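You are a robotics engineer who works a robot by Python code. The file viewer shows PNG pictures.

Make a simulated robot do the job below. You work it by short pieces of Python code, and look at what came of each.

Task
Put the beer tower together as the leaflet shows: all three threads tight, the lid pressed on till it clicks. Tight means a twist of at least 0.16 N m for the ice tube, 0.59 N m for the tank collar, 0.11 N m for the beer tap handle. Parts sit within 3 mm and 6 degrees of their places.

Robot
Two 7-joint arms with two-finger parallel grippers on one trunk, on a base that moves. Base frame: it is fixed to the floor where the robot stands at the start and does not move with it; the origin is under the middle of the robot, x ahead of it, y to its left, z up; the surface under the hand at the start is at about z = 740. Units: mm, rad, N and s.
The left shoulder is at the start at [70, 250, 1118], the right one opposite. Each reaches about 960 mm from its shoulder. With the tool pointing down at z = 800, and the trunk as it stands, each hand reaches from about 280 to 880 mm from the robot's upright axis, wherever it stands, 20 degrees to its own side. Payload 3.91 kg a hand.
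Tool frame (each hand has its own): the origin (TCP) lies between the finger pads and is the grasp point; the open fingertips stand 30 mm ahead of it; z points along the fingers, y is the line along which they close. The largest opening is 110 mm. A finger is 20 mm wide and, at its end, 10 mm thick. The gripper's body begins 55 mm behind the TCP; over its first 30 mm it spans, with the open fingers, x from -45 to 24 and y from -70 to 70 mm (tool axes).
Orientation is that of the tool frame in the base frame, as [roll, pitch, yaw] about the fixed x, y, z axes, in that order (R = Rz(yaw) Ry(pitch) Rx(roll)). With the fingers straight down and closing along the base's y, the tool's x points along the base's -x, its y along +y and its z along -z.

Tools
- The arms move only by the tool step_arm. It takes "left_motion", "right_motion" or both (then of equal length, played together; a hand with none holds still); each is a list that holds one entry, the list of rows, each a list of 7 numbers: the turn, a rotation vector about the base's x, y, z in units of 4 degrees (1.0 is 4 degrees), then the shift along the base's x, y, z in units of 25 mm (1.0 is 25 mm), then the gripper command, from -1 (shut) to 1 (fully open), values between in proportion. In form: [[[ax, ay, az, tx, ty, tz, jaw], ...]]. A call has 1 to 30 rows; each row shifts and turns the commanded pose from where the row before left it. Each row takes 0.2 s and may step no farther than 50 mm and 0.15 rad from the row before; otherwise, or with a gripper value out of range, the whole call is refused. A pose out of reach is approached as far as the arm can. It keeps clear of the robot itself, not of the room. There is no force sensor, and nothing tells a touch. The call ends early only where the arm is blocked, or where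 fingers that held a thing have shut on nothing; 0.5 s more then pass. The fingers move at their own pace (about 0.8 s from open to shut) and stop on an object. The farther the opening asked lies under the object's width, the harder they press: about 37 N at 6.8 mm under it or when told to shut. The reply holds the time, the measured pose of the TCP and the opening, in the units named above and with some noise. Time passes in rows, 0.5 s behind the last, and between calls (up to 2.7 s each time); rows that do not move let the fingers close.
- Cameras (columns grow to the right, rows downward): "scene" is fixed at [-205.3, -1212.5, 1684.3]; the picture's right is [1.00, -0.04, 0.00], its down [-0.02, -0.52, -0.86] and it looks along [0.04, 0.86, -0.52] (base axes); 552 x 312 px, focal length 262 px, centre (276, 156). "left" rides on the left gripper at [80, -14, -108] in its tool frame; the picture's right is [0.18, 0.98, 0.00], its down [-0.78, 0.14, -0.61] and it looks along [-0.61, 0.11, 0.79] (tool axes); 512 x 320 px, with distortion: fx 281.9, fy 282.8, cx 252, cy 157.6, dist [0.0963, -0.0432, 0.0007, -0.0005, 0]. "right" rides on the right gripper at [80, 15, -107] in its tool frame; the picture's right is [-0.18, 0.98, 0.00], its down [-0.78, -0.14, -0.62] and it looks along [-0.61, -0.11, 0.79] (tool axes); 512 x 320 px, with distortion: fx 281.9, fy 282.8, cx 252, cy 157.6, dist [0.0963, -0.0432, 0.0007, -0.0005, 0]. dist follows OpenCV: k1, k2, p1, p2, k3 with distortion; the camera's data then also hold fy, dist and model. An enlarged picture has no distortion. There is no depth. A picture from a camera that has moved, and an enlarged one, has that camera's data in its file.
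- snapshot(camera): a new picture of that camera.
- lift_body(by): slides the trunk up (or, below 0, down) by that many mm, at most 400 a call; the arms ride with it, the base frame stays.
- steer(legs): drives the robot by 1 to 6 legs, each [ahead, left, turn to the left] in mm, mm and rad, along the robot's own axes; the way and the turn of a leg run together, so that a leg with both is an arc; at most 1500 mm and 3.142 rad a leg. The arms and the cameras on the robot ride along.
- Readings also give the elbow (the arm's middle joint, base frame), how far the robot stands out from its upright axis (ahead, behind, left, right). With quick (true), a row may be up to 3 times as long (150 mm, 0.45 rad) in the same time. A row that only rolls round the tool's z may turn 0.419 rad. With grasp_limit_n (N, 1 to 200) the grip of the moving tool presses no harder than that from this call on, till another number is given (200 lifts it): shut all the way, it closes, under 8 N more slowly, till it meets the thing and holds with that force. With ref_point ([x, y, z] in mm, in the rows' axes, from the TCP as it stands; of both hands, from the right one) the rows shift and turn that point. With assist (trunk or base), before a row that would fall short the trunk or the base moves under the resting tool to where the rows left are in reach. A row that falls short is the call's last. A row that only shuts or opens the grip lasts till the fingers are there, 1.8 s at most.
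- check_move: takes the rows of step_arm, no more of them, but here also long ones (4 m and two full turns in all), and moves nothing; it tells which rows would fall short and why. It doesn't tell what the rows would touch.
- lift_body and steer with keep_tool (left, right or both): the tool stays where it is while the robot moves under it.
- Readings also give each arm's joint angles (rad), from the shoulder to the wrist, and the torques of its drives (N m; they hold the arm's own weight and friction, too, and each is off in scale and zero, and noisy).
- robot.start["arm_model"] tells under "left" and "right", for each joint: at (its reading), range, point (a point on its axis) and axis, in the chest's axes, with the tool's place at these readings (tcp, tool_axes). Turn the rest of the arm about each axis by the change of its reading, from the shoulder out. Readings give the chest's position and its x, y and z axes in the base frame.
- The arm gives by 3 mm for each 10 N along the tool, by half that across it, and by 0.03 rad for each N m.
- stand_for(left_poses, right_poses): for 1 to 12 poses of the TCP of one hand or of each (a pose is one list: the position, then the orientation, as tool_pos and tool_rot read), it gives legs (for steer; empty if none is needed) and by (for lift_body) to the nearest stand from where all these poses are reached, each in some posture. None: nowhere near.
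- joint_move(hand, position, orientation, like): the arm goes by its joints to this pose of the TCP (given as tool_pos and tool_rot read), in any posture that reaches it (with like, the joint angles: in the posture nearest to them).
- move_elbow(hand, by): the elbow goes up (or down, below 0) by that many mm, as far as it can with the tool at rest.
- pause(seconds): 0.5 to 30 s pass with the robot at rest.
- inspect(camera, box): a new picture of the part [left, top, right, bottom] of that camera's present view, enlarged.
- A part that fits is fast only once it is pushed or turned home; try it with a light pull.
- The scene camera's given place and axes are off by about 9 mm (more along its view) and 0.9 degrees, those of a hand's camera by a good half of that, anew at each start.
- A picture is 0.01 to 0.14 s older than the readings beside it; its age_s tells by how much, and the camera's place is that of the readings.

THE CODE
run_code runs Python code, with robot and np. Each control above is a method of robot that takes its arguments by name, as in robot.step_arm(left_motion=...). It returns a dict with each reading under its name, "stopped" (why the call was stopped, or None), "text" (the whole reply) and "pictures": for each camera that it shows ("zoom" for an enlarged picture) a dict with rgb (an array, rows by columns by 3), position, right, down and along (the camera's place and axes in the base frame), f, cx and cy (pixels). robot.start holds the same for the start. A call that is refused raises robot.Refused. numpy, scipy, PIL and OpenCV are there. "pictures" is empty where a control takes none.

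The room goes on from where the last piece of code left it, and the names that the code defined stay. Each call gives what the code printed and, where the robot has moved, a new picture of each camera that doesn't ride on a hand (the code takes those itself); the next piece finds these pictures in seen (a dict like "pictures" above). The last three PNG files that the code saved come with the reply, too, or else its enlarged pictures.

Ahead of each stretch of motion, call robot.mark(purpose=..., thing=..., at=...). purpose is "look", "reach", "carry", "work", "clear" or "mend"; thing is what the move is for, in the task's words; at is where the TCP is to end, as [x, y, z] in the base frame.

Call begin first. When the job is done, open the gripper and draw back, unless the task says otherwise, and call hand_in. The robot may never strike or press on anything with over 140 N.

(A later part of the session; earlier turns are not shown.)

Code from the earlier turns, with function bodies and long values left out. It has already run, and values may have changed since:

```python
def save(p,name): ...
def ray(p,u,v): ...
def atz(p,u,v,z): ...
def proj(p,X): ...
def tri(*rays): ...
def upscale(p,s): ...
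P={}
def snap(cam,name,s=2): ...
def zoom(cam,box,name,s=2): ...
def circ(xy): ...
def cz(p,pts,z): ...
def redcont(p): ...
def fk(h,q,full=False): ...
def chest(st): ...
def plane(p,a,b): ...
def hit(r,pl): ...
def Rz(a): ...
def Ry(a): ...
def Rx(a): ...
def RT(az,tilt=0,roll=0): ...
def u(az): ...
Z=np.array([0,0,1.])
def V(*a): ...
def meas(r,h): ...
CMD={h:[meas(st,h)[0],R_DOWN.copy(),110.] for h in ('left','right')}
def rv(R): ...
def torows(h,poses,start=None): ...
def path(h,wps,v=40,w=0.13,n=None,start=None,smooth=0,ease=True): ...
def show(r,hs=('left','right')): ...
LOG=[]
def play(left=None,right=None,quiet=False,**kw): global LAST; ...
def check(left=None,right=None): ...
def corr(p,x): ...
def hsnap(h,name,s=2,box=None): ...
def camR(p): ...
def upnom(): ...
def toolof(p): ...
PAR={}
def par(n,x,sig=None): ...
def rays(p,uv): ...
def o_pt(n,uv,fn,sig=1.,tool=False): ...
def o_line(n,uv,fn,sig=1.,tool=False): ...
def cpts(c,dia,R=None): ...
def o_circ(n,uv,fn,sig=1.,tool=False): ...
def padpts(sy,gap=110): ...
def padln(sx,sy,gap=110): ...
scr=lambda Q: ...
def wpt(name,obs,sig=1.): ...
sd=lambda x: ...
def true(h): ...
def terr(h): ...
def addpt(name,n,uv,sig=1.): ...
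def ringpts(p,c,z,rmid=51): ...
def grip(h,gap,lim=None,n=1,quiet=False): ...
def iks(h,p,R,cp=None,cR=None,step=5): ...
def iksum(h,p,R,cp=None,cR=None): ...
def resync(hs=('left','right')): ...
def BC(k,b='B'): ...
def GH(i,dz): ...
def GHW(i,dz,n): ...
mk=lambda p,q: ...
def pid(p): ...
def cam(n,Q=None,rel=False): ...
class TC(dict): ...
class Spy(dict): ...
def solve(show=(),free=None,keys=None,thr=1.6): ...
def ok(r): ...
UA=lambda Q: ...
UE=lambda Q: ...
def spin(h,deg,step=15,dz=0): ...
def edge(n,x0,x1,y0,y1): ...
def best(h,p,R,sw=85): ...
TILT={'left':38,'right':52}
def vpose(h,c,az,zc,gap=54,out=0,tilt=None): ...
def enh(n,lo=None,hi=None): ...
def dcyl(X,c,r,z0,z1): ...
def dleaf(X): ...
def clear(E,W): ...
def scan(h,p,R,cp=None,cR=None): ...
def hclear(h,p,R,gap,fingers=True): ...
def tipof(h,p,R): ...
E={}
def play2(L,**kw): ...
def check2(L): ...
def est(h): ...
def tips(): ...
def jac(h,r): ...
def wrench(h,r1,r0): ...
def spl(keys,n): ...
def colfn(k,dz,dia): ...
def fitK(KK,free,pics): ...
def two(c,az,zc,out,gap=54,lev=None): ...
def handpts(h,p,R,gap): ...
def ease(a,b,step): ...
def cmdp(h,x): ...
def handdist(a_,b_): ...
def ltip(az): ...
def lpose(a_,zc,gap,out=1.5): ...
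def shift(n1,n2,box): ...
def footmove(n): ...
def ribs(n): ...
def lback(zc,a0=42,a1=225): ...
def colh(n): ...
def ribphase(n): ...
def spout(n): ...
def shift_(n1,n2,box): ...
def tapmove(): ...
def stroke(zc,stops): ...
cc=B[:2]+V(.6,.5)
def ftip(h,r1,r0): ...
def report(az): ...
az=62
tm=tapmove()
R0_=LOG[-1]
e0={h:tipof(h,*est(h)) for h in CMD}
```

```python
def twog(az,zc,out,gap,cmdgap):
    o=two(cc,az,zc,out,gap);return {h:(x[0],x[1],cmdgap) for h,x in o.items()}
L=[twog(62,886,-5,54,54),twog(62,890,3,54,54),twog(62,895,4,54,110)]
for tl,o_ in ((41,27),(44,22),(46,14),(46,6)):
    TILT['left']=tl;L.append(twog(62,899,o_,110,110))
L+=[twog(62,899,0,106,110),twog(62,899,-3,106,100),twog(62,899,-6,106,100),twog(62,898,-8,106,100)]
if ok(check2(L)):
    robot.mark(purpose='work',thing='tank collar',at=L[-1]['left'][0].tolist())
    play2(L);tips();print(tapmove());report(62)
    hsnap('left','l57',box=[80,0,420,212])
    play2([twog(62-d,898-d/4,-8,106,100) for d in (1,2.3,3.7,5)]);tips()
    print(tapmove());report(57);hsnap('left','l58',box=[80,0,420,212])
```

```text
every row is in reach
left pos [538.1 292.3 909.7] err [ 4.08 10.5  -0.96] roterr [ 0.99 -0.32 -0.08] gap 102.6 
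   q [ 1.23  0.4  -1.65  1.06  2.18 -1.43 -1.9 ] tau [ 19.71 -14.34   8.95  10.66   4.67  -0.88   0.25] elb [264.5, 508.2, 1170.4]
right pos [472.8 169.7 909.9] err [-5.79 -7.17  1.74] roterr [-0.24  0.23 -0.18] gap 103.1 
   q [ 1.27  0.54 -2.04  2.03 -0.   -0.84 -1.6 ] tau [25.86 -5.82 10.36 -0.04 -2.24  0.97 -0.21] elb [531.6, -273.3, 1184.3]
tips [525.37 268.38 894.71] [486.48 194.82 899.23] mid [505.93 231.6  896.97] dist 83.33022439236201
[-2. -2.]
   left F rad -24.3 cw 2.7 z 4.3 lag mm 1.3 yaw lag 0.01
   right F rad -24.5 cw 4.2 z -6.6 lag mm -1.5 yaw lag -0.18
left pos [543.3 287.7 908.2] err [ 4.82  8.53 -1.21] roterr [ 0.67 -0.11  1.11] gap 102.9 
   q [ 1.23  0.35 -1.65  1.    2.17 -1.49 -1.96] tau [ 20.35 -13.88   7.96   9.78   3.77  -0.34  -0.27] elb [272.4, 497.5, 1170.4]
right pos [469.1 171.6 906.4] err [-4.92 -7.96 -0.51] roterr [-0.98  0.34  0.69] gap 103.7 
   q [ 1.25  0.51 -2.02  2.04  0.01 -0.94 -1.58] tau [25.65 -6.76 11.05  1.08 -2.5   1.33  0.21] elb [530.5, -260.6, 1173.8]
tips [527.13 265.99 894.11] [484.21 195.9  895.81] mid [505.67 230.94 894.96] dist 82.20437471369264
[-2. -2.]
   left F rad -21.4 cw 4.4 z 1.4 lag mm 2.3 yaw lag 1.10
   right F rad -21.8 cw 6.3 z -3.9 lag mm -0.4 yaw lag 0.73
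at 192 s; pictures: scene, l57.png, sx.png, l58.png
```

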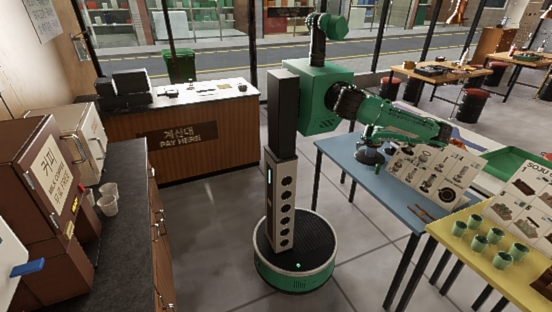

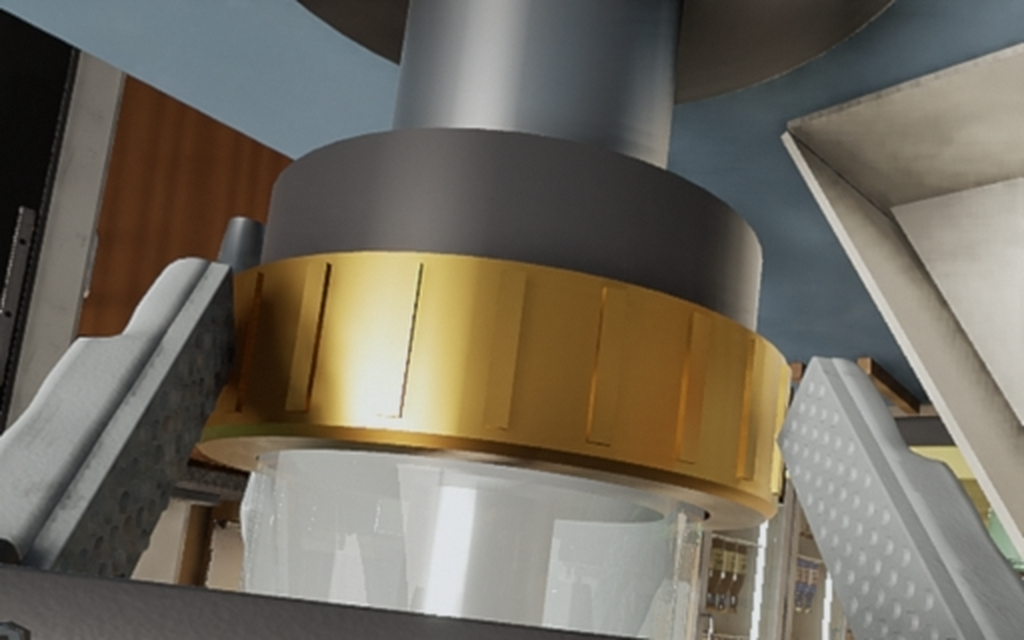

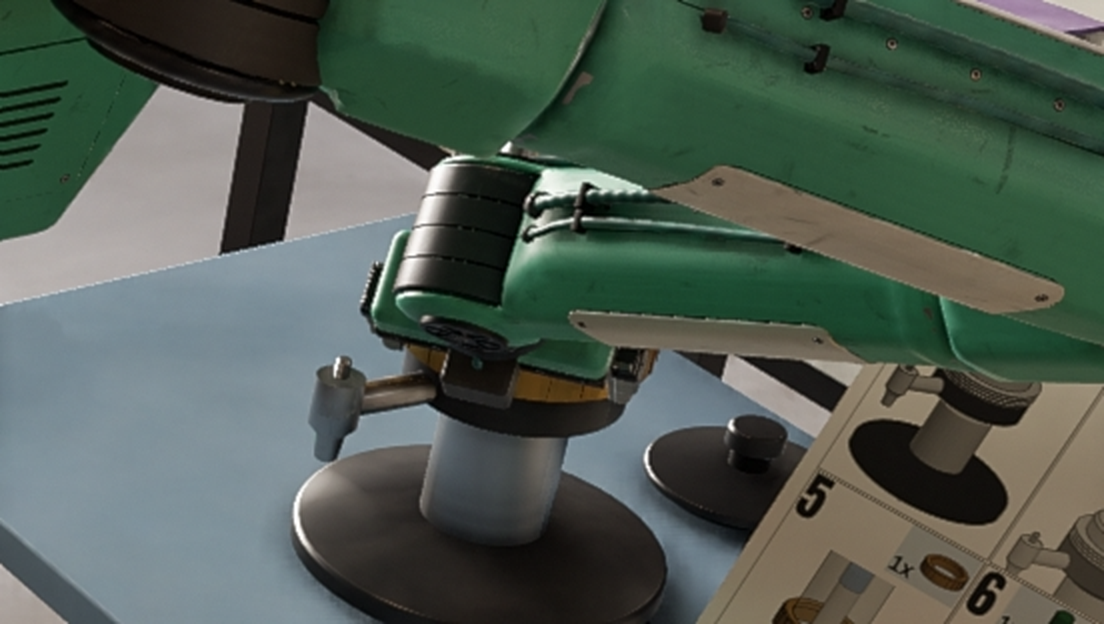

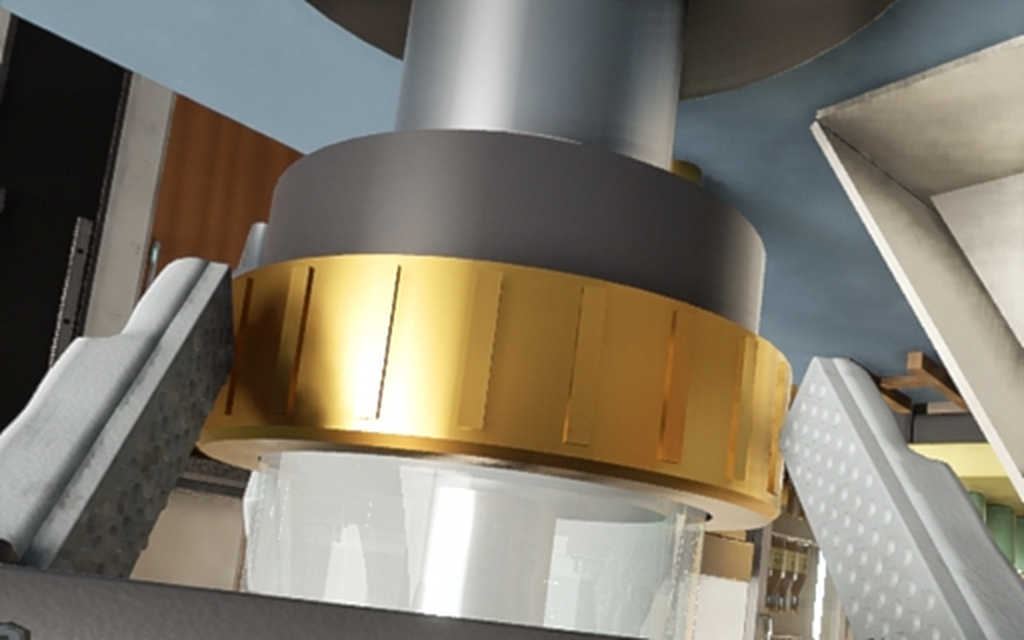

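```python
B=V(505.8,231,0)
H=V(*PAR['H'],0)
for n,uv in (('r45',(124,396)),('r46',(129,398)),('r44',(104,376)),('r43',(70,336))):print(atz(cam(n),*uv,883))
TP=V(397.5,200.5,0);PAR['tap']=TP[:2].copy()
def hpose(c,az,z,gap,tilt=42,h='right',fw=12):
    R=RT(az+180,tilt,180 if h=='right' else 0);return (V(c[0],c[1],z)-R[:,2]*fw,R,gap)
for tl in (35,42,50):
    seq=[cmdp('right',vpose('right',B,-112,900,110,40)),hpose(H,-90,850,60,tl),hpose(H,-90,785,60,tl),hpose(TP,-88,945,27,tl)]+[hpose(TP,a_,922,27,tl) for a_ in range(272,110,-10)]
    check(right=seq)
    for a_ in (280,272,122,112):
        x=hpose(TP,a_,920,50,tl);X,rr=handpts('right',*x);print(tl,a_,hclear('right',*x),int((dcyl(X,B,67,875,908)-rr).min()))
    print(hclear('right',*hpose(H,-90,785,60,tl)))
```

```text
[397.82 201.35 883.  ]
[397.29 201.1  883.  ]
[397.2  202.06 883.  ]
[397.03 201.58 883.  ]
every row is in reach
35 280 {'tank': 4, 'tap': 24, 'handle': 165, 'leaf': 165, 'table': 163} 2
35 272 {'tank': 13, 'tap': 24, 'handle': 162, 'leaf': 173, 'table': 163} 2
35 122 {'tank': 16, 'tap': 24, 'handle': 180, 'leaf': 202, 'table': 163} 2
35 112 {'tank': 4, 'tap': 24, 'handle': 175, 'leaf': 198, 'table': 163} 2
{'tank': 94, 'tap': 132, 'handle': 11, 'leaf': 46, 'table': 28}
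every row is in reach
42 280 {'tank': 9, 'tap': 25, 'handle': 155, 'leaf': 160, 'table': 164} 2
42 272 {'tank': 17, 'tap': 25, 'handle': 152, 'leaf': 169, 'table': 164} 2
42 122 {'tank': 17, 'tap': 25, 'handle': 179, 'leaf': 202, 'table': 164} 2
42 112 {'tank': 10, 'tap': 25, 'handle': 175, 'leaf': 198, 'table': 164} 2
{'tank': 109, 'tap': 131, 'handle': 11, 'leaf': 46, 'table': 29}
every row is in reach
50 280 {'tank': 16, 'tap': 26, 'handle': 143, 'leaf': 154, 'table': 164} 2
50 272 {'tank': 16, 'tap': 26, 'handle': 140, 'leaf': 164, 'table': 164} 2
50 122 {'tank': 17, 'tap': 26, 'handle': 179, 'leaf': 201, 'table': 164} 2
50 112 {'tank': 16, 'tap': 26, 'handle': 175, 'leaf': 198, 'table': 164} 2
{'tank': 108, 'tap': 130, 'handle': 11, 'leaf': 46, 'table': 29}
at 192 s; pictures: scene
```

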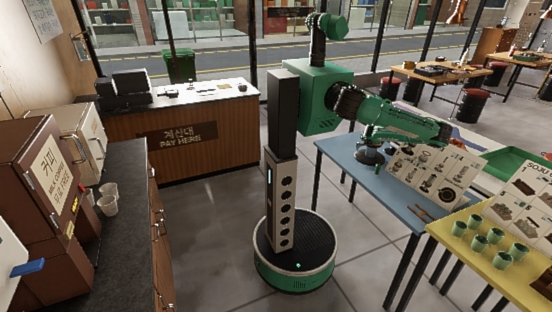

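```python
TP=V(397.4,201.3,0);PAR['tap']=TP[:2].copy()
for a_ in (270,240,200,160,140,122):print(a_,scan('right',*hpose(TP,a_,922,27)[:2]))
rel=[twog(57,897,-2,106,110),twog(57,898,4,110,110),twog(57,900,14,110,110)]
A=ease(57,88,5)
pl_=[x['left'] for x in rel]+[lpose(a_,900,110,14+(a_-57)) for a_ in A]
w1=cmdp('right',vpose('right',B,-112,912,110,70));pre=cmdp('right',hpose(H,-90,835,56))
pr=[x['right'] for x in rel]+path('right',[w1,cmdp('right',hpose(H,-90,880,70)),pre],start=rel[-1]['right'],v=28,smooth=1)
n=max(len(pl_),len(pr));pl_+=[pl_[-1]]*(n-len(pl_));pr+=[pr[-1]]*(n-len(pr))
for x in pr:
    X,rr=handpts('right',*x);print(x[0],hclear('right',*x),int((dcyl(X,B,67,848,908)-rr).min()))
if ok(check(pl_,pr)):
    robot.mark(purpose='reach',thing='beer tap handle',at=hpose(H,-90,787.5,56)[0].tolist())
    play(pl_,pr)
    r47=hsnap('right','r47',box=[130,40,370,190]);l59=hsnap('left','l59',box=[80,0,420,212])
```

```text
270 45:90/244 60:90/244 75:90/244 90:90/244 105:90/244
240 90:122/269 105:122/280
200 75:123/240 90:112/243 105:105/271 120:105/300
160 90:65/241 105:66/268 120:78/301
140 105:46/263 120:59/294
122 
[470.75 174.53 907.16] {'tank': 16, 'tap': 12, 'handle': 106, 'leaf': 84, 'table': 144} 0
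[469.03 171.88 908.16] {'tank': 18, 'tap': 12, 'handle': 107, 'leaf': 85, 'table': 145} 2
[463.58 163.49 910.16] {'tank': 25, 'tap': 7, 'handle': 109, 'leaf': 89, 'table': 147} 9
[461.84 151.54 912.57] {'tank': 32, 'tap': 7, 'handle': 110, 'leaf': 89, 'table': 150} 16
[458.55 127.77 917.16] {'tank': 50, 'tap': 19, 'handle': 105, 'leaf': 93, 'table': 154} 34
[458.84 106.32 917.71] {'tank': 69, 'tap': 39, 'handle': 100, 'leaf': 95, 'table': 154} 53
[464.04  88.06 912.7 ] {'tank': 81, 'tap': 61, 'handle': 92, 'leaf': 96, 'table': 149} 65
[472.76  72.07 903.74] {'tank': 91, 'tap': 84, 'handle': 82, 'leaf': 92, 'table': 139} 75
[481.    57.33 893.48] {'tank': 101, 'tap': 107, 'handle': 71, 'leaf': 89, 'table': 128} 85
[486.06  48.29 877.66] {'tank': 108, 'tap': 121, 'handle': 55, 'leaf': 84, 'table': 112} 92
[487.62  45.51 855.73] {'tank': 110, 'tap': 127, 'handle': 34, 'leaf': 76, 'table': 90} 94
[487.62  45.51 843.42] {'tank': 109, 'tap': 127, 'handle': 22, 'leaf': 72, 'table': 78} 95
every row is in reach
left pos [509.9 338.  910.4] err [ 1.27 -0.36 -2.26] roterr [-0.06  0.15 -0.08] gap 109.8 
   q [ 1.19  0.67 -1.63  1.35  2.2  -1.09 -1.6 ] tau [22.55  2.38  9.18  1.03  0.71 -0.16 -0.05] elb [181.1, 584.0, 1174.9]
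right pos [484.7  45.3 842.6] err [-2.92 -0.21 -0.82] roterr [-0.06  0.24 -0.18] gap 55.7 
   q [ 1.46  0.72 -2.38  1.93 -0.01 -0.19 -1.89] tau [22.37 -0.34  3.73  4.82 -0.57  0.2  -0.09] elb [528.7, -339.3, 1248.0]
at 195 s; pictures: scene, r47.png, l59.png
```

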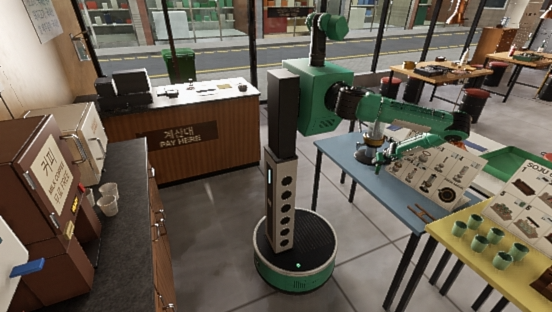

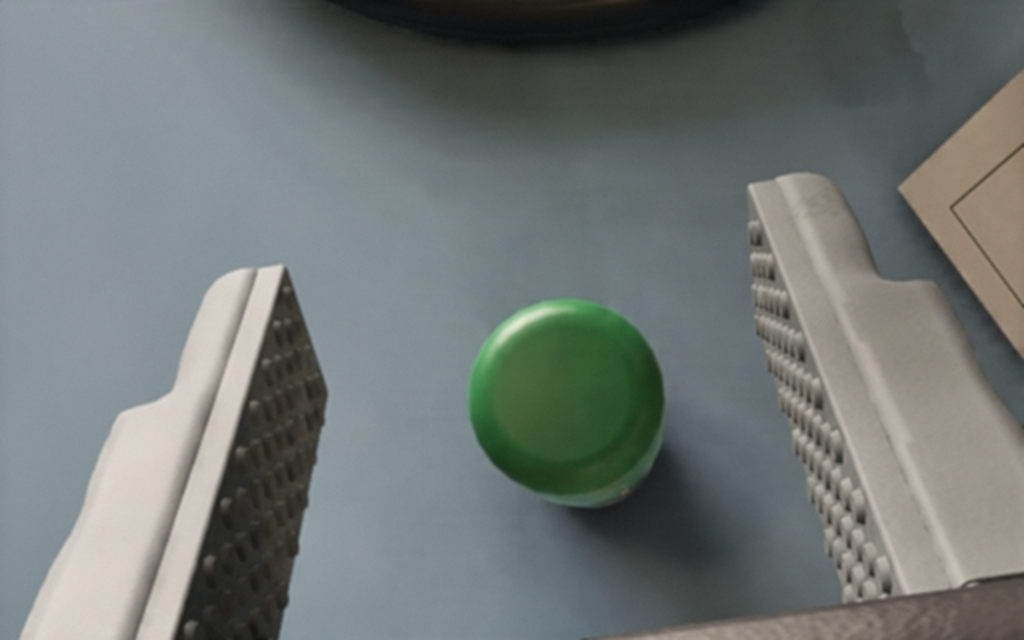

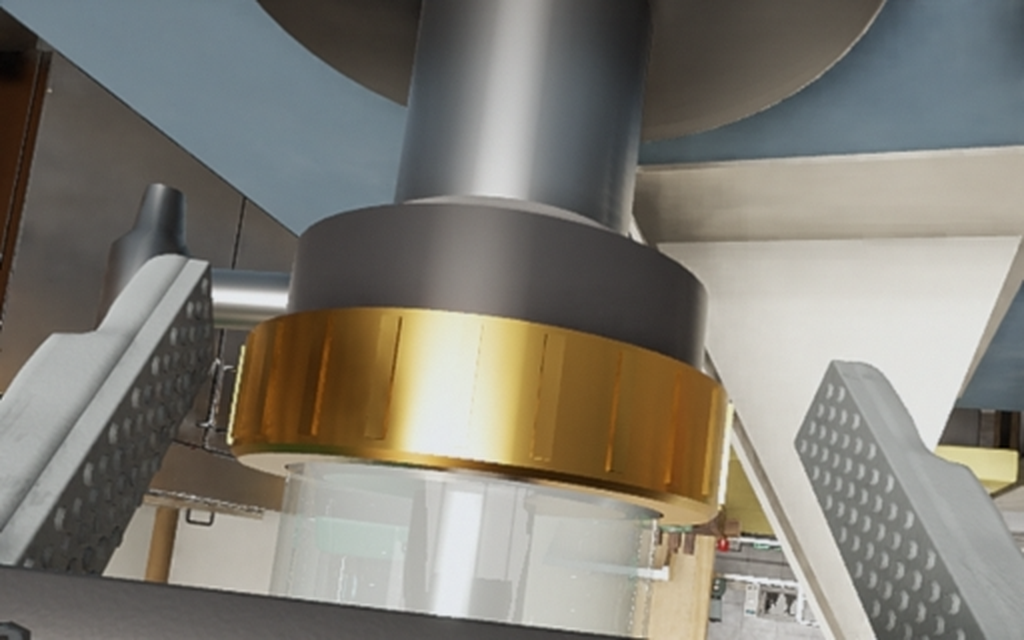

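```python
hc=cz(cam('r47'),[(469,395),(485,343),(520,309),(565,298),(615,311),(650,347),(665,395),(650,447),(610,484),(560,495),(510,477),(480,443)],795);print(hc,H)
tp,tR=toolof(r47);e=tp-CMD['right'][0]
Hm=V(*hc[0],0);x=hpose(Hm,-90,788,46,fw=13);tg=(x[0]-e,x[1],46)
pr=path('right',[tg],v=15)
play(left=[(CMD['left'][0],CMD['left'][1],52)],right=pr)
r48=hsnap('right','r48',box=[130,40,370,190])
grip('right',0,25)
r49=hsnap('right','r49',box=[130,40,370,190]);tp,tR=est('right');print(tp+tR[:,2]*13);HZ=(tp+tR[:,2]*13)[2]-738.3
s20=zoom('scene',[350,140,410,174],'s20')
```

```text
(array([486.24,  55.15]), np.float64(28.511104306241187), np.float64(0.11871318425425281)) [487.62  54.54   0.  ]
left pos [510.  337.9 910.5] err [ 1.37 -0.46 -2.16] roterr [ 0.06  0.26 -0.09] gap 51.6 
   q [ 1.19  0.67 -1.63  1.35  2.2  -1.09 -1.6 ] tau [22.63  2.97  9.1   1.11  0.71 -0.09 -0.06] elb [181.1, 584.0, 1174.9]
right pos [487.5  47.3 797.4] err [-1.63  0.35 -1.7 ] roterr [-0.23  0.24 -0.12] gap 47.7 
   q [ 1.33  0.7  -2.32  1.82 -0.07 -0.16 -1.89] tau [21.33  1.15  4.34  5.8  -0.66  0.02 -0.21] elb [525.7, -334.6, 1205.9]
right pos [487.4  47.3 797.9] err [-1.73  0.35 -1.2 ] roterr [-0.29  0.2  -0.16] gap 27.1 
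   q [ 1.33  0.69 -2.32  1.83 -0.07 -0.17 -1.89] tau [21.91  0.57  4.02  6.13 -0.59  0.07 -0.11] elb [522.7, -334.3, 1210.3]
[487.56  55.34 788.95]
at 198 s; pictures: scene, r48.png, r49.png, s20.png
```

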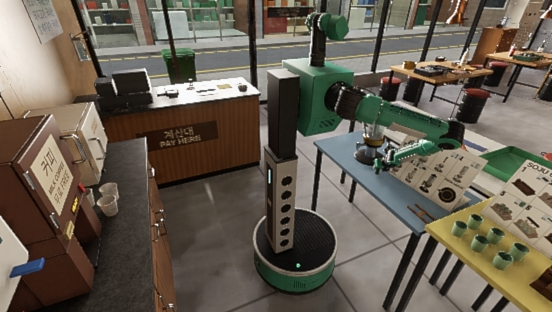

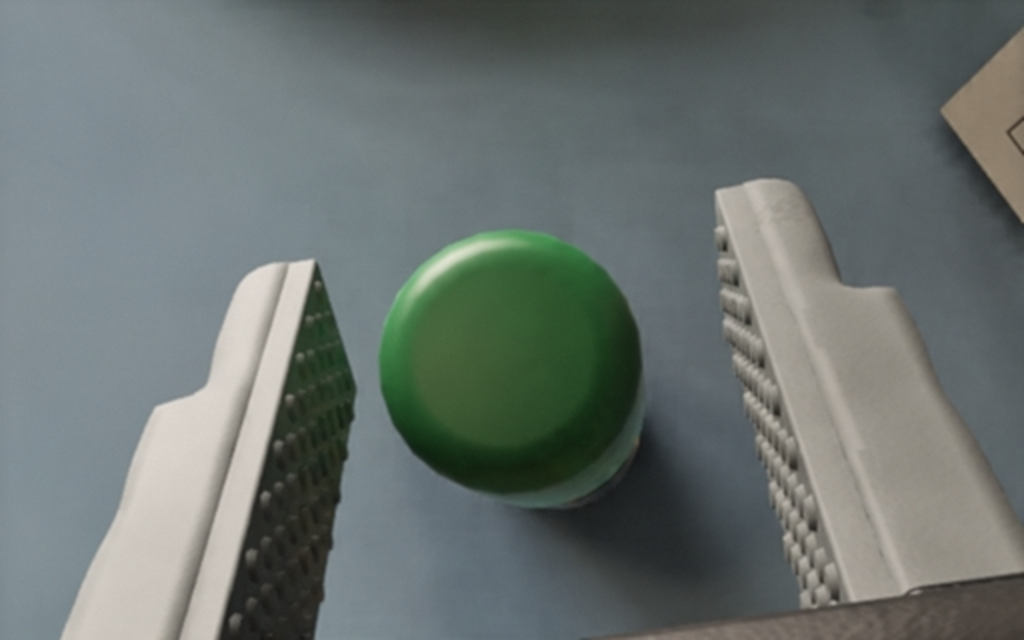

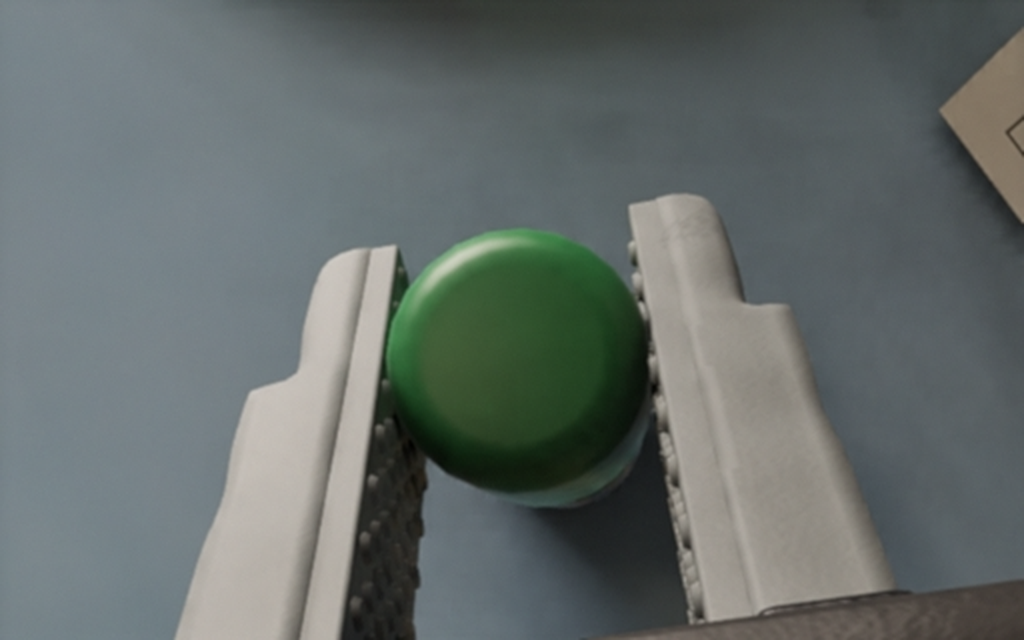

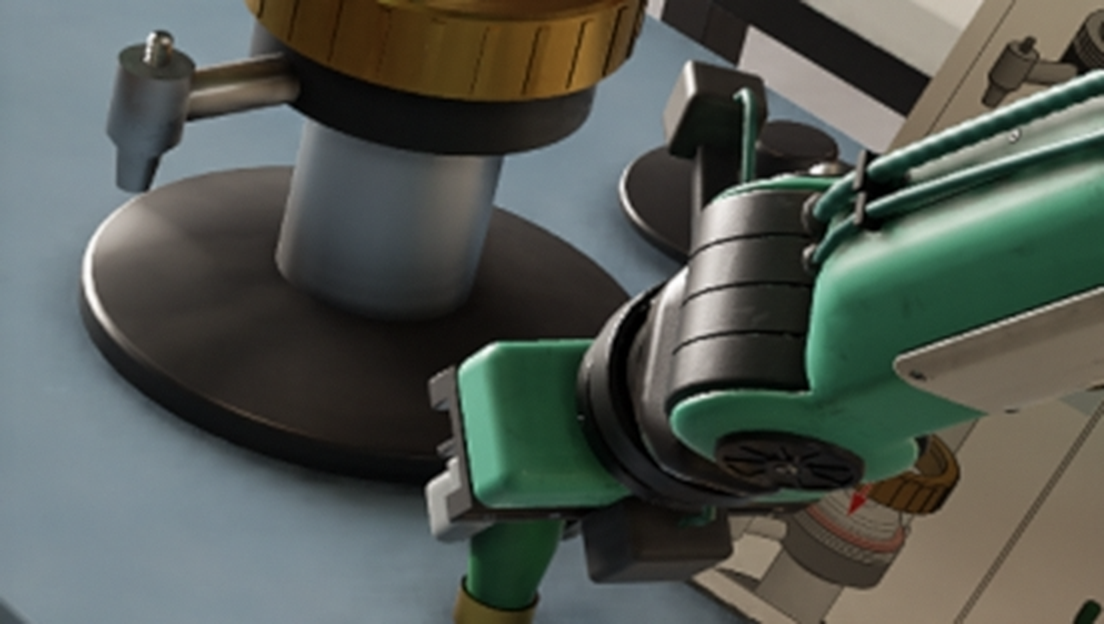

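```python
E['right']=V(-1.5,.4,-1)
def hp(az,z,gap,c=None): return cmdp('right',hpose(TP if c is None else c,az,z,gap,fw=13))
tg=hp(270,888.5+HZ,0)
pr=path('right',[(CMD['right'][0]+V(0,0,45),),hp(270,935,0,V(415,115)),hp(270,962,0,TP+V(0,-25,0)),hp(270,955,0),tg],v=26,smooth=.6)
print(min(hclear('right',x[0],x[1],27)['tank'] for x in pr))
if ok(check(right=pr)):
    robot.mark(purpose='carry',thing='beer tap handle',at=tg[0].tolist())
    play(right=pr);tp,tR=est('right');print(tp+tR[:,2]*13)
    r50=hsnap('right','r50',box=[190,0,500,194]);l60=hsnap('left','l60',box=[70,80,215,170]);s21=zoom('scene',[330,122,390,156],'s21')
```

```text
21
every row is in reach
right pos [398.3 193.3 950.7] err [-0.6   1.1   0.89] roterr [-0.29  0.2  -0.16] gap 27.1 
   q [ 1.67  0.32 -2.31  2.1   0.29 -0.5  -1.73] tau [23.46 -0.26  4.75  4.04 -0.85 -0.04 -0.18] elb [548.5, -181.8, 1321.8]
[398.44 201.71 940.65]
at 201 s; pictures: scene, r50.png, l60.png, s21.png
```

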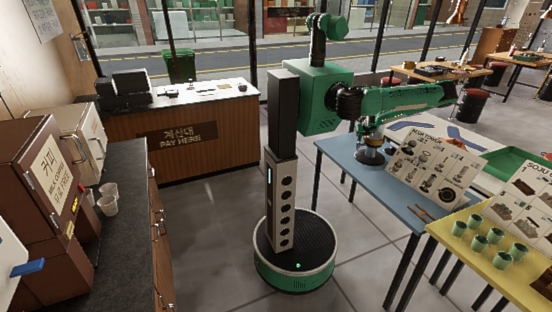

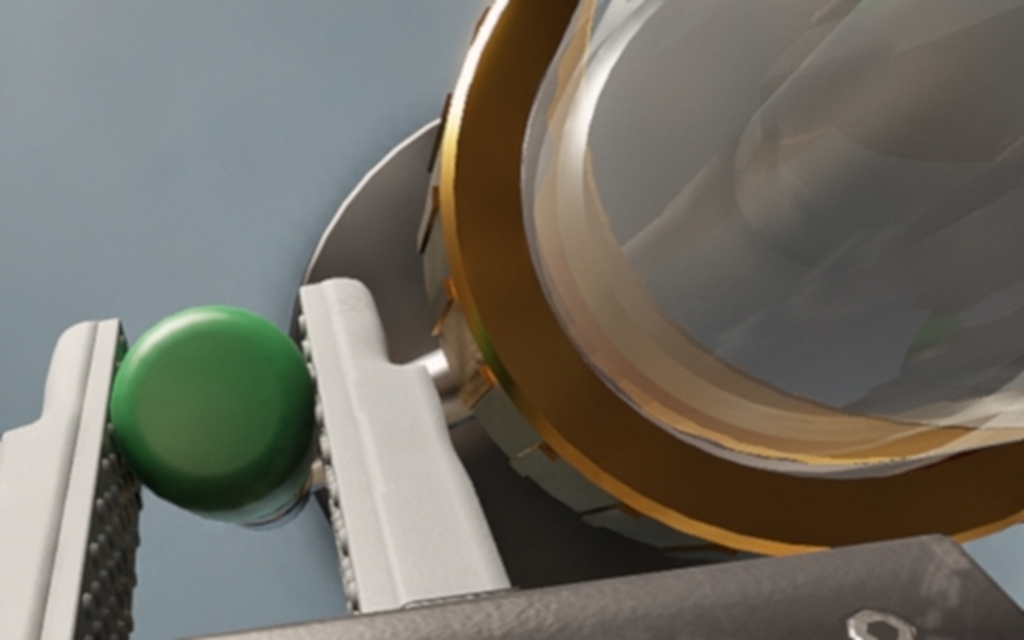

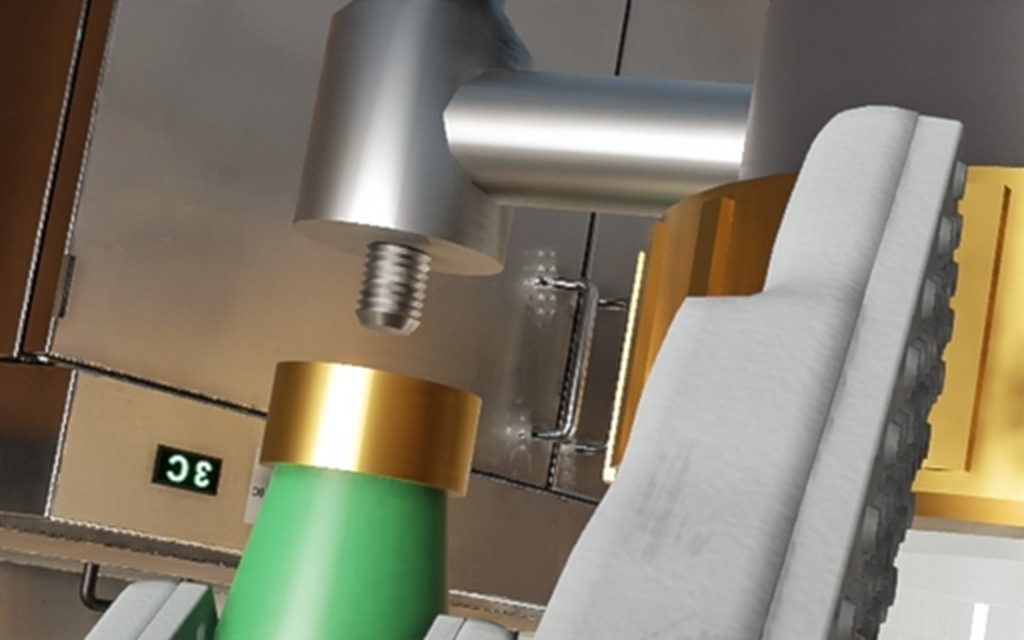

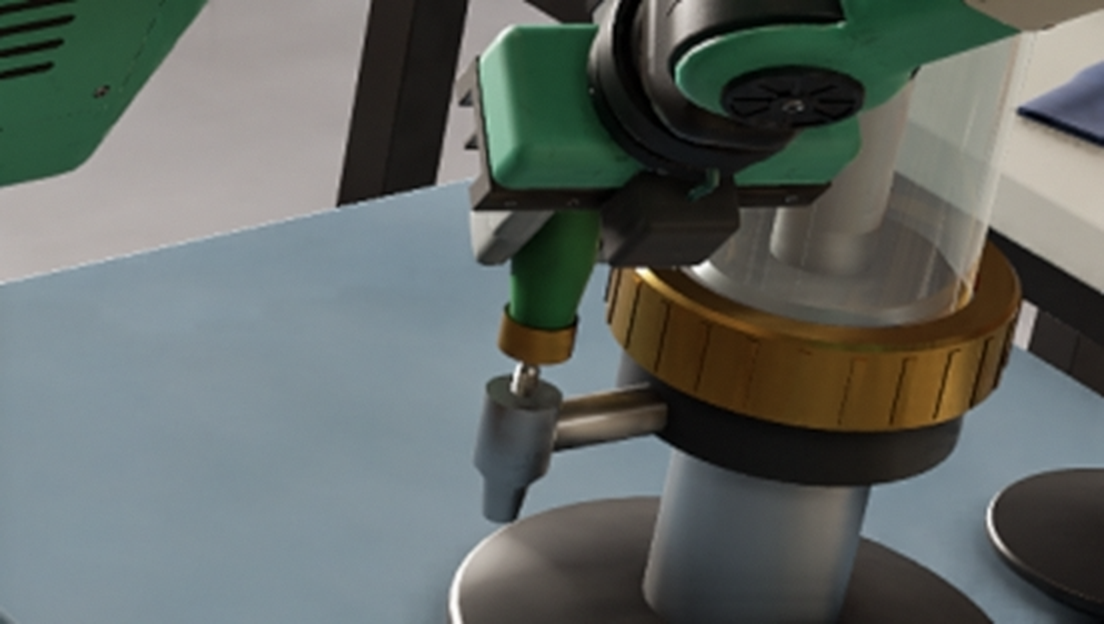

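```python
par('t3',TP[:2],[1.5,1.5]);par('t3r',[13]);par('f3',[398,201.5,890]);par('f3r',[12]);par('t3z',[872.3]);par('fa3',[0,0],[.02,.02])
KK={}
KK['a']=o_line('l60',[(331,20),(294,218),(514,212),(504,264)],lambda Q:(np.r_[Q['t3'],0],Z,Q['t3r'][0]))
KK['b']=o_line('s21',[(484,395),(475,455),(561,405),(551,470)],lambda Q:(np.r_[Q['t3'],0],Z,Q['t3r'][0]),.25)
KK['c']=o_line('l60',[(275,370),(260,458),(481,402),(467,492)],lambda Q:(Q['f3'],np.r_[Q['fa3'],1],Q['f3r'][0]))
KK['d']=o_line('s21',[(502,320),(499,343),(577,325),(574,349)],lambda Q:(Q['f3'],np.r_[Q['fa3'],1],Q['f3r'][0]),.25)
KK['e']=o_circ('l60',[(290,361),(330,362),(380,369),(430,381),(470,393)],lambda Q:(Q['f3'],2*Q['f3r'][0]),2)
KK['f']=o_pt('l60',(398,248),lambda Q:np.r_[Q['t3'],Q['t3z']],1.5)
KK['g']=o_pt('s21',(524,393),lambda Q:np.r_[Q['t3'],Q['t3z']],.3)
KK['h']=o_circ('s21',[(508,355),(535,364),(562,361)],lambda Q:(Q['f3'],2*Q['f3r'][0]),.3)
KK['e']=o_pt('l60',(378,381),lambda Q:Q['f3'],1.5)
sv=PAR['scene'].copy();fitK(KK,['t3','t3r','t3z','f3','f3r','fa3','scene'],['l60']);PAR['scene']=sv
print(PAR['t3']-PAR['f3'][:2])
hc=cz(cam('r50'),[(111,402),(127,348),(165,315),(215,305),(265,319),(300,355),(315,405),(300,460),(260,498),(210,511),(160,497),(125,460)],946.5)
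cb=cz(cam('r50'),[(578,3),(540,80),(521,170),(530,260),(570,345),(640,413),(730,460),(830,477),(930,467),(1015,443)],907.6);print(hc,cb,hc[0]-cb[0],np.linalg.norm(hc[0]-cb[0]),TP-B)
```

```text
t3 [397.19 201.76] +- [0.84 1.34]
t3r [12.87] +- [0.13]
t3z [873.94] +- [0.95]
f3 [398.03 202.43 891.88] +- [0.95 1.8  0.91]
f3r [12.35] +- [0.13]
fa3 [ 0. -0.] +- [0.02 0.02]
scene [-0.77  0.57  0.58  3.51  5.07 -2.54] +- [0.29 0.27 0.43 8.23 8.28 8.52]
{}
[-0.84 -0.67]
(array([397.63, 201.29]), np.float64(28.97794294701563), np.float64(0.16655953368124854)) (array([506.51, 231.42]), np.float64(106.20998044592295), np.float64(0.37674621190262036)) [-108.88  -30.14] 112.97272442104796 [-108.4  -29.7    0. ]
at 201 s; pictures: none, as the robot has not moved
```

```python
E['right']=E['right']+V(.7,.3,0);z0=888.5+HZ
play(right=[hp(270,z0-d,0) for d in (2,6,10,13,15,16.5)]);tp,tR=est('right');print(tp+tR[:,2]*13)
l61=hsnap('left','l61',box=[70,80,215,170])
check(right=[hp(a_,z0-16.5,0) for a_ in ease(270,122,7)])
```

```text
right pos [394.9 192.8 942.5] err [-3.3   0.9   9.19] roterr [ 0.4  -0.15  0.1 ] gap 27.1 
   q [ 1.64  0.33 -2.3   2.09  0.26 -0.5  -1.73] tau [13.63 -1.23 -3.33 -0.53  0.42 -0.74 -0.18] elb [551.5, -182.0, 1309.0]
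[395.2  201.42 932.57]
every row is in reach
at 202 s; pictures: scene, l61.png
```

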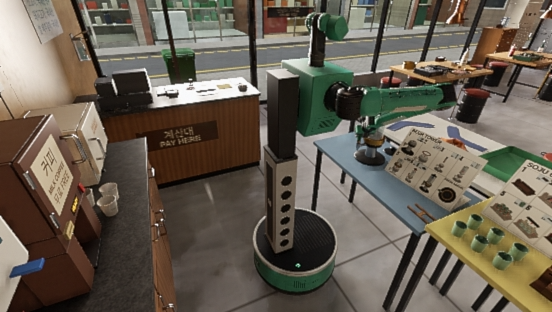

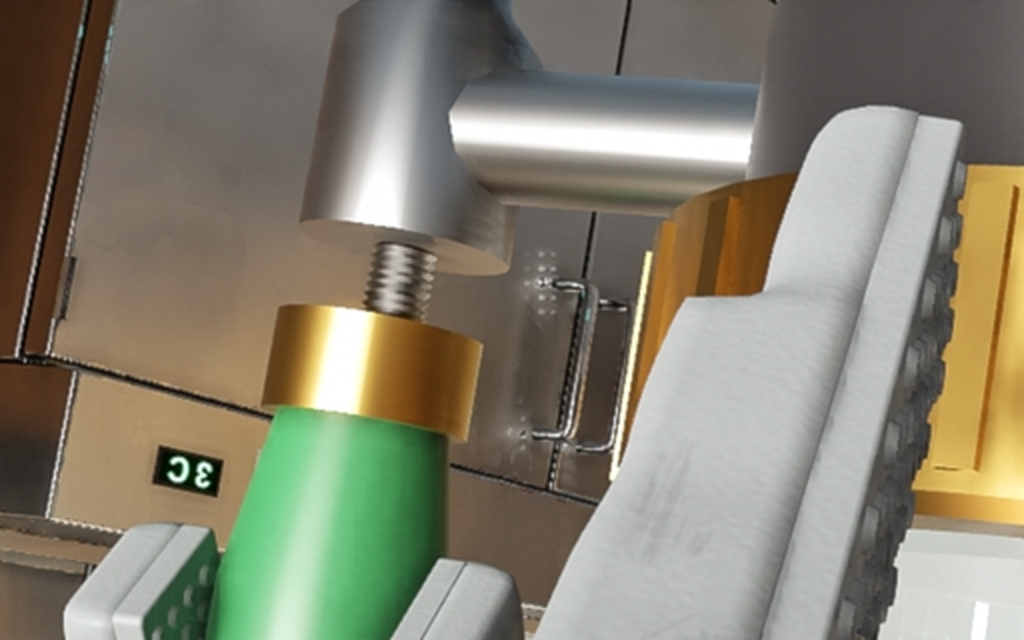

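```python
robot.mark(purpose='mend',thing='beer tap handle',at=hp(270,z0-5,0)[0].tolist())
play(right=[hp(270,z0-d,0) for d in (13,8,5)]);tp,tR=est('right');print(tp+tR[:,2]*13)
r51=hsnap('right','r51',box=[205,85,301,145]);r51=hsnap('right','r51',box=[190,85,325,170]);l62=hsnap('left','l62',box=[70,80,215,170]);s22=zoom('scene',[345,135,375,152],'s22')
```

```text
right pos [396.6 194.1 945.3] err [-1.6   2.2   0.49] roterr [-0.46  0.15 -0.19] gap 27.1 
   q [ 1.66  0.32 -2.31  2.1   0.28 -0.51 -1.73] tau [24.01 -1.03  4.9   3.85 -0.75  0.01 -0.15] elb [554.4, -180.0, 1317.6]
[396.35 201.41 935.49]
at 203 s; pictures: scene, r51.png, l62.png, s22.png
```

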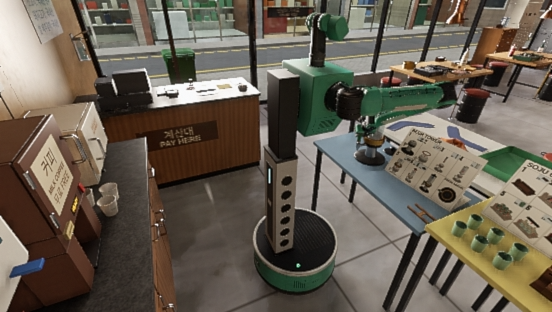

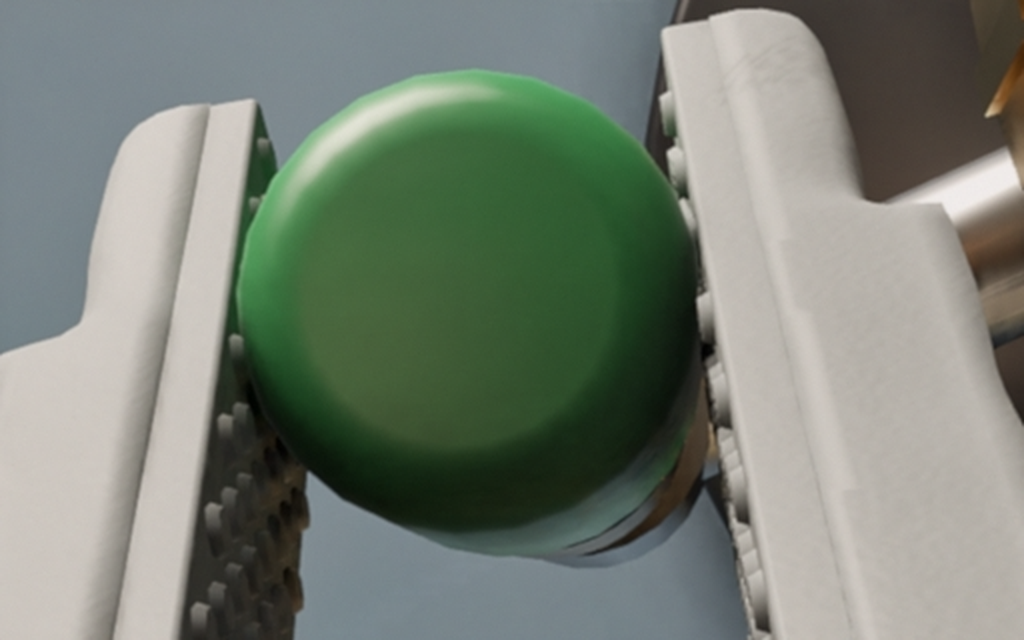

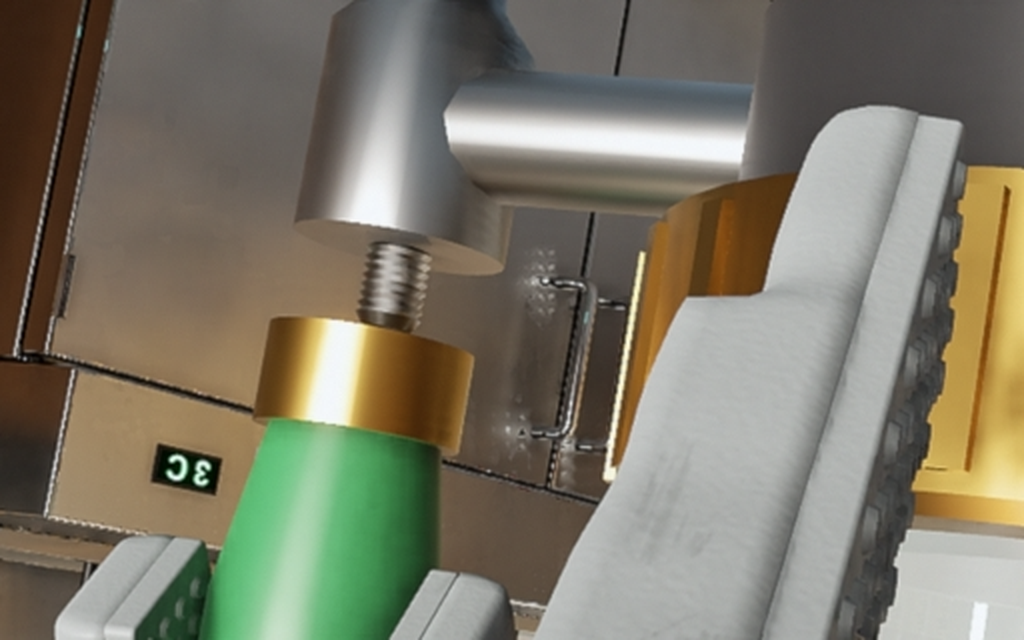

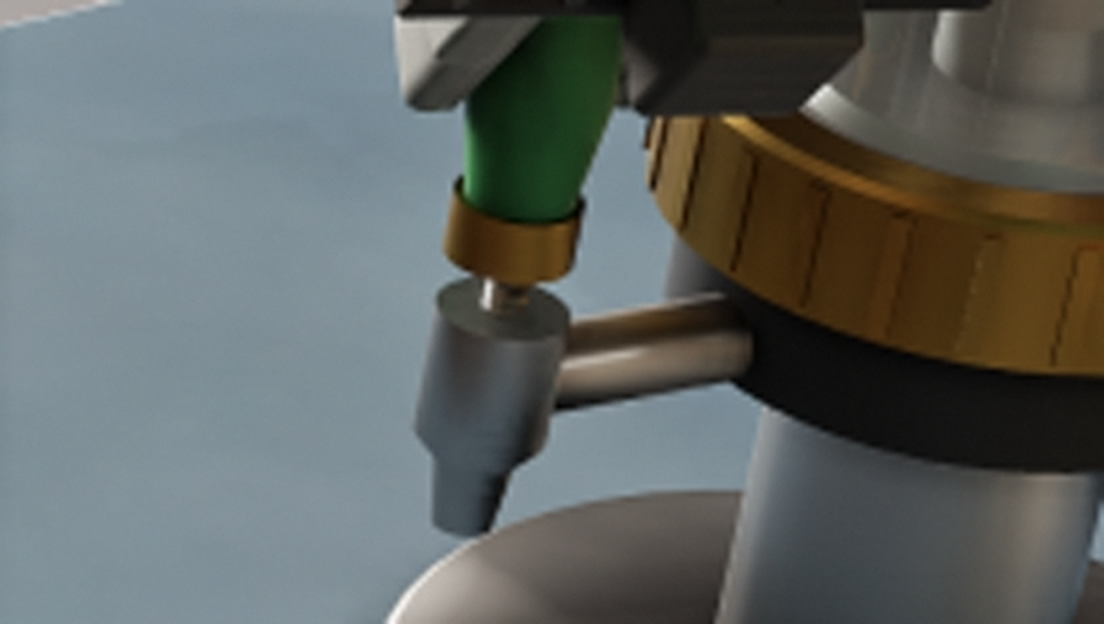

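```python
par('t3',TP[:2],[1.5,1.5]);par('t3r',[13],[.1]);par('f3',[396,201.5,885]);par('f3r',[12.45],[.1]);par('t3z',[872.5],[1])
FA=lambda Q:(Q['f3'],Z,Q['f3r'][0]);TA=lambda Q:(np.r_[Q['t3'],0],Z,Q['t3r'][0]);FC=lambda Q:(Q['f3'],2*Q['f3r'][0]);TC_=lambda Q:(np.r_[Q['t3'],Q['t3z']],2*Q['t3r'][0])
KK={}
KK['a']=o_line('l62',[(331,20),(295,218),(514,212),(504,264)],TA)
KK['c']=o_line('l62',[(268,327),(253,413),(474,358),(460,448)],FA)
KK['e']=o_pt('l62',(371.5,337),lambda Q:Q['f3'],1)
KK['f']=o_pt('l62',(399.5,246),lambda Q:np.r_[Q['t3'],Q['t3z']],1)
KK['g']=o_circ('s22',[(437,300),(455,324),(490,338),(525,341),(558,333),(570,315),(552,293),(455,280)],TC_,.2)
KK['h']=o_circ('s22',[(444,245),(462,268),(495,282),(530,286),(560,279),(575,262)],FC,.2)
KK['i']=o_circ('r51',[(560,564),(600,568),(650,549),(690,512),(704,484)],TC_,1)
KK['j']=o_circ('r51',[(595,555),(640,536),(680,501),(703,462),(711,420)],FC,1)
sv=PAR['scene'].copy();fitK(KK,['t3','t3r','t3z','f3','f3r','scene'],['l62','r51']);PAR['scene']=sv
dd=PAR['t3']-PAR['f3'][:2];print(dd,PAR['f3'][2]-PAR['t3z'])
print(cz(cam('r51'),[(237,295),(270,180),(355,100),(470,68),(585,100),(665,180),(700,290),(665,420),(580,500),(470,531),(355,501),(268,418)],941.3))
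```

```text
t3 [398.1 199. ] +- [0.55 0.64]
t3r [12.91] +- [0.08]
t3z [872.89] +- [0.65]
f3 [397.13 198.91 885.29] +- [0.55 0.65 0.67]
f3r [12.54] +- [0.08]
scene [-1.03  0.67  0.18  2.63  3.92 -2.95] +- [0.31 0.27 0.56 8.21 8.04 8.37]
{'tmpe': 1.5, 'tmpi': 1.5}
[0.97 0.09] [12.39]
(array([394.86, 200.38]), np.float64(29.11963393226984), np.float64(0.08652687344087437))
at 203 s; pictures: none, as the robot has not moved
```

```python
def ferr(n):
    "ferrule against the tap in the left picture: mm to the picture's right of the axis, mm above the tap's top"
    a_=shift('l62',n,(240,330,480,470))+V(371.5,337);b_=shift('l62',n,(280,60,640,225))+V(399.5,246);d=a_-b_
    return round((d[0]+.165*d[1])/8.3,2),round(d[1]/7.4,2)
print([ferr(n) for n in('l60','l61','l62')])
E['right']=E['right']-V(1.7,.2,0)
robot.mark(purpose='carry',thing='beer tap handle',at=hp(270,z0-15,0)[0].tolist())
play(right=[hp(270,z0-d,0) for d in (5,6,7.5,9)]);tp,tR=est('right');print(tp+tR[:,2]*13)
l63=hsnap('left','l63',box=[70,80,215,170]);print(ferr('l63'))
```

```text
[(np.float64(0.19), np.float64(18.35)), (np.float64(-1.34), np.float64(10.73)), (np.float64(-1.56), np.float64(12.3))]
right pos [397.7 194.7 941.9] err [-2.2   2.6   1.09] roterr [-0.46  0.15 -0.19] gap 27.1 
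   q [ 1.65  0.32 -2.31  2.09  0.27 -0.5  -1.73] tau [23.84 -0.98  4.95  3.67 -0.84 -0.03 -0.2 ] elb [549.8, -180.2, 1312.6]
[397.74 202.29 931.42]
(np.float64(-0.55), np.float64(8.75))
at 204 s; pictures: scene, l63.png
```

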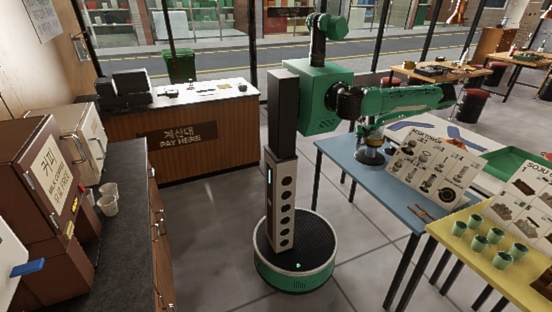

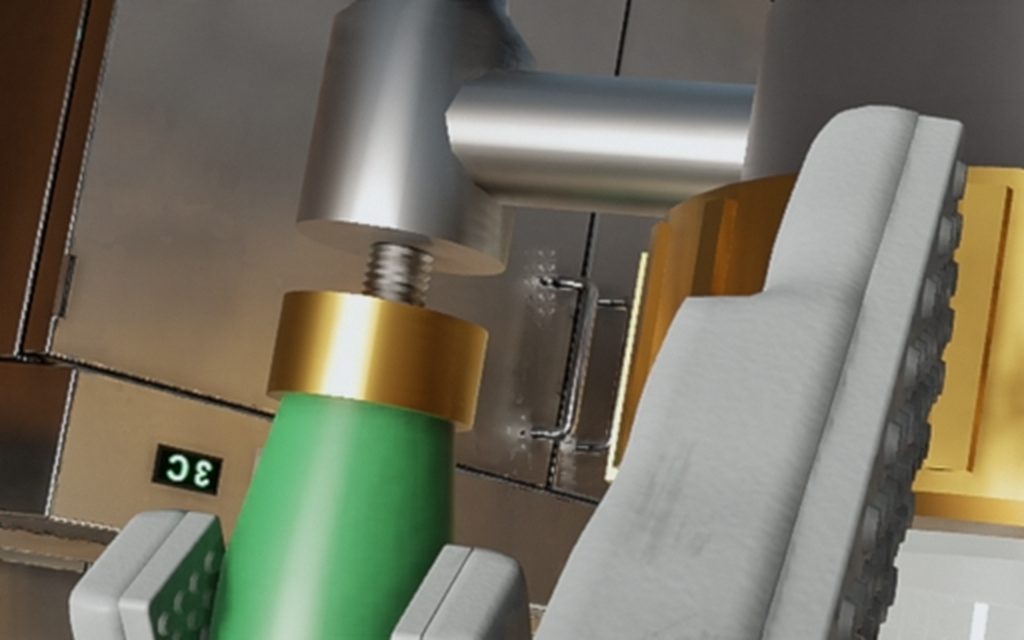

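```python
E['right']=E['right']-V(.5,-.4,0)
play(right=[hp(270,z0-d,0) for d in (11,13,14.5,16)]);tp,tR=est('right');print(tp+tR[:,2]*13)
l64=hsnap('left','l64',box=[70,80,215,170]);print(ferr('l64'),E)
r52=hsnap('right','r52',box=[190,85,325,170])
tp,tR=toolof(r52)
hc=cz(cam('r52'),[(237,295),(270,180),(355,100),(470,68),(585,100),(665,180),(700,290),(665,420),(580,500),(470,531),(355,501),(268,418)],(tp+tR[:,2]*13)[2]+9);print(hc,hc[0]-(tp+tR[:,2]*13)[:2])
```

```text
right pos [397.8 194.6 935.6] err [-2.6   2.9   1.79] roterr [-0.29  0.07 -0.16] gap 27.1 
   q [ 1.64  0.32 -2.31  2.08  0.26 -0.5  -1.73] tau [21.61 -0.64  3.05  1.3  -0.54 -0.44 -0.1 ] elb [550.8, -178.7, 1307.1]
[397.65 202.87 926.53]
(np.float64(-0.18), np.float64(3.2)) {'left': array([1. , 2.2, 1. ]), 'right': array([-3. ,  0.9, -1. ])}
(array([396.97, 201.48]), np.float64(28.440288649455038), np.float64(0.08502984795411983)) [-0.52 -1.01]
at 205 s; pictures: scene, l64.png, r52.png
```

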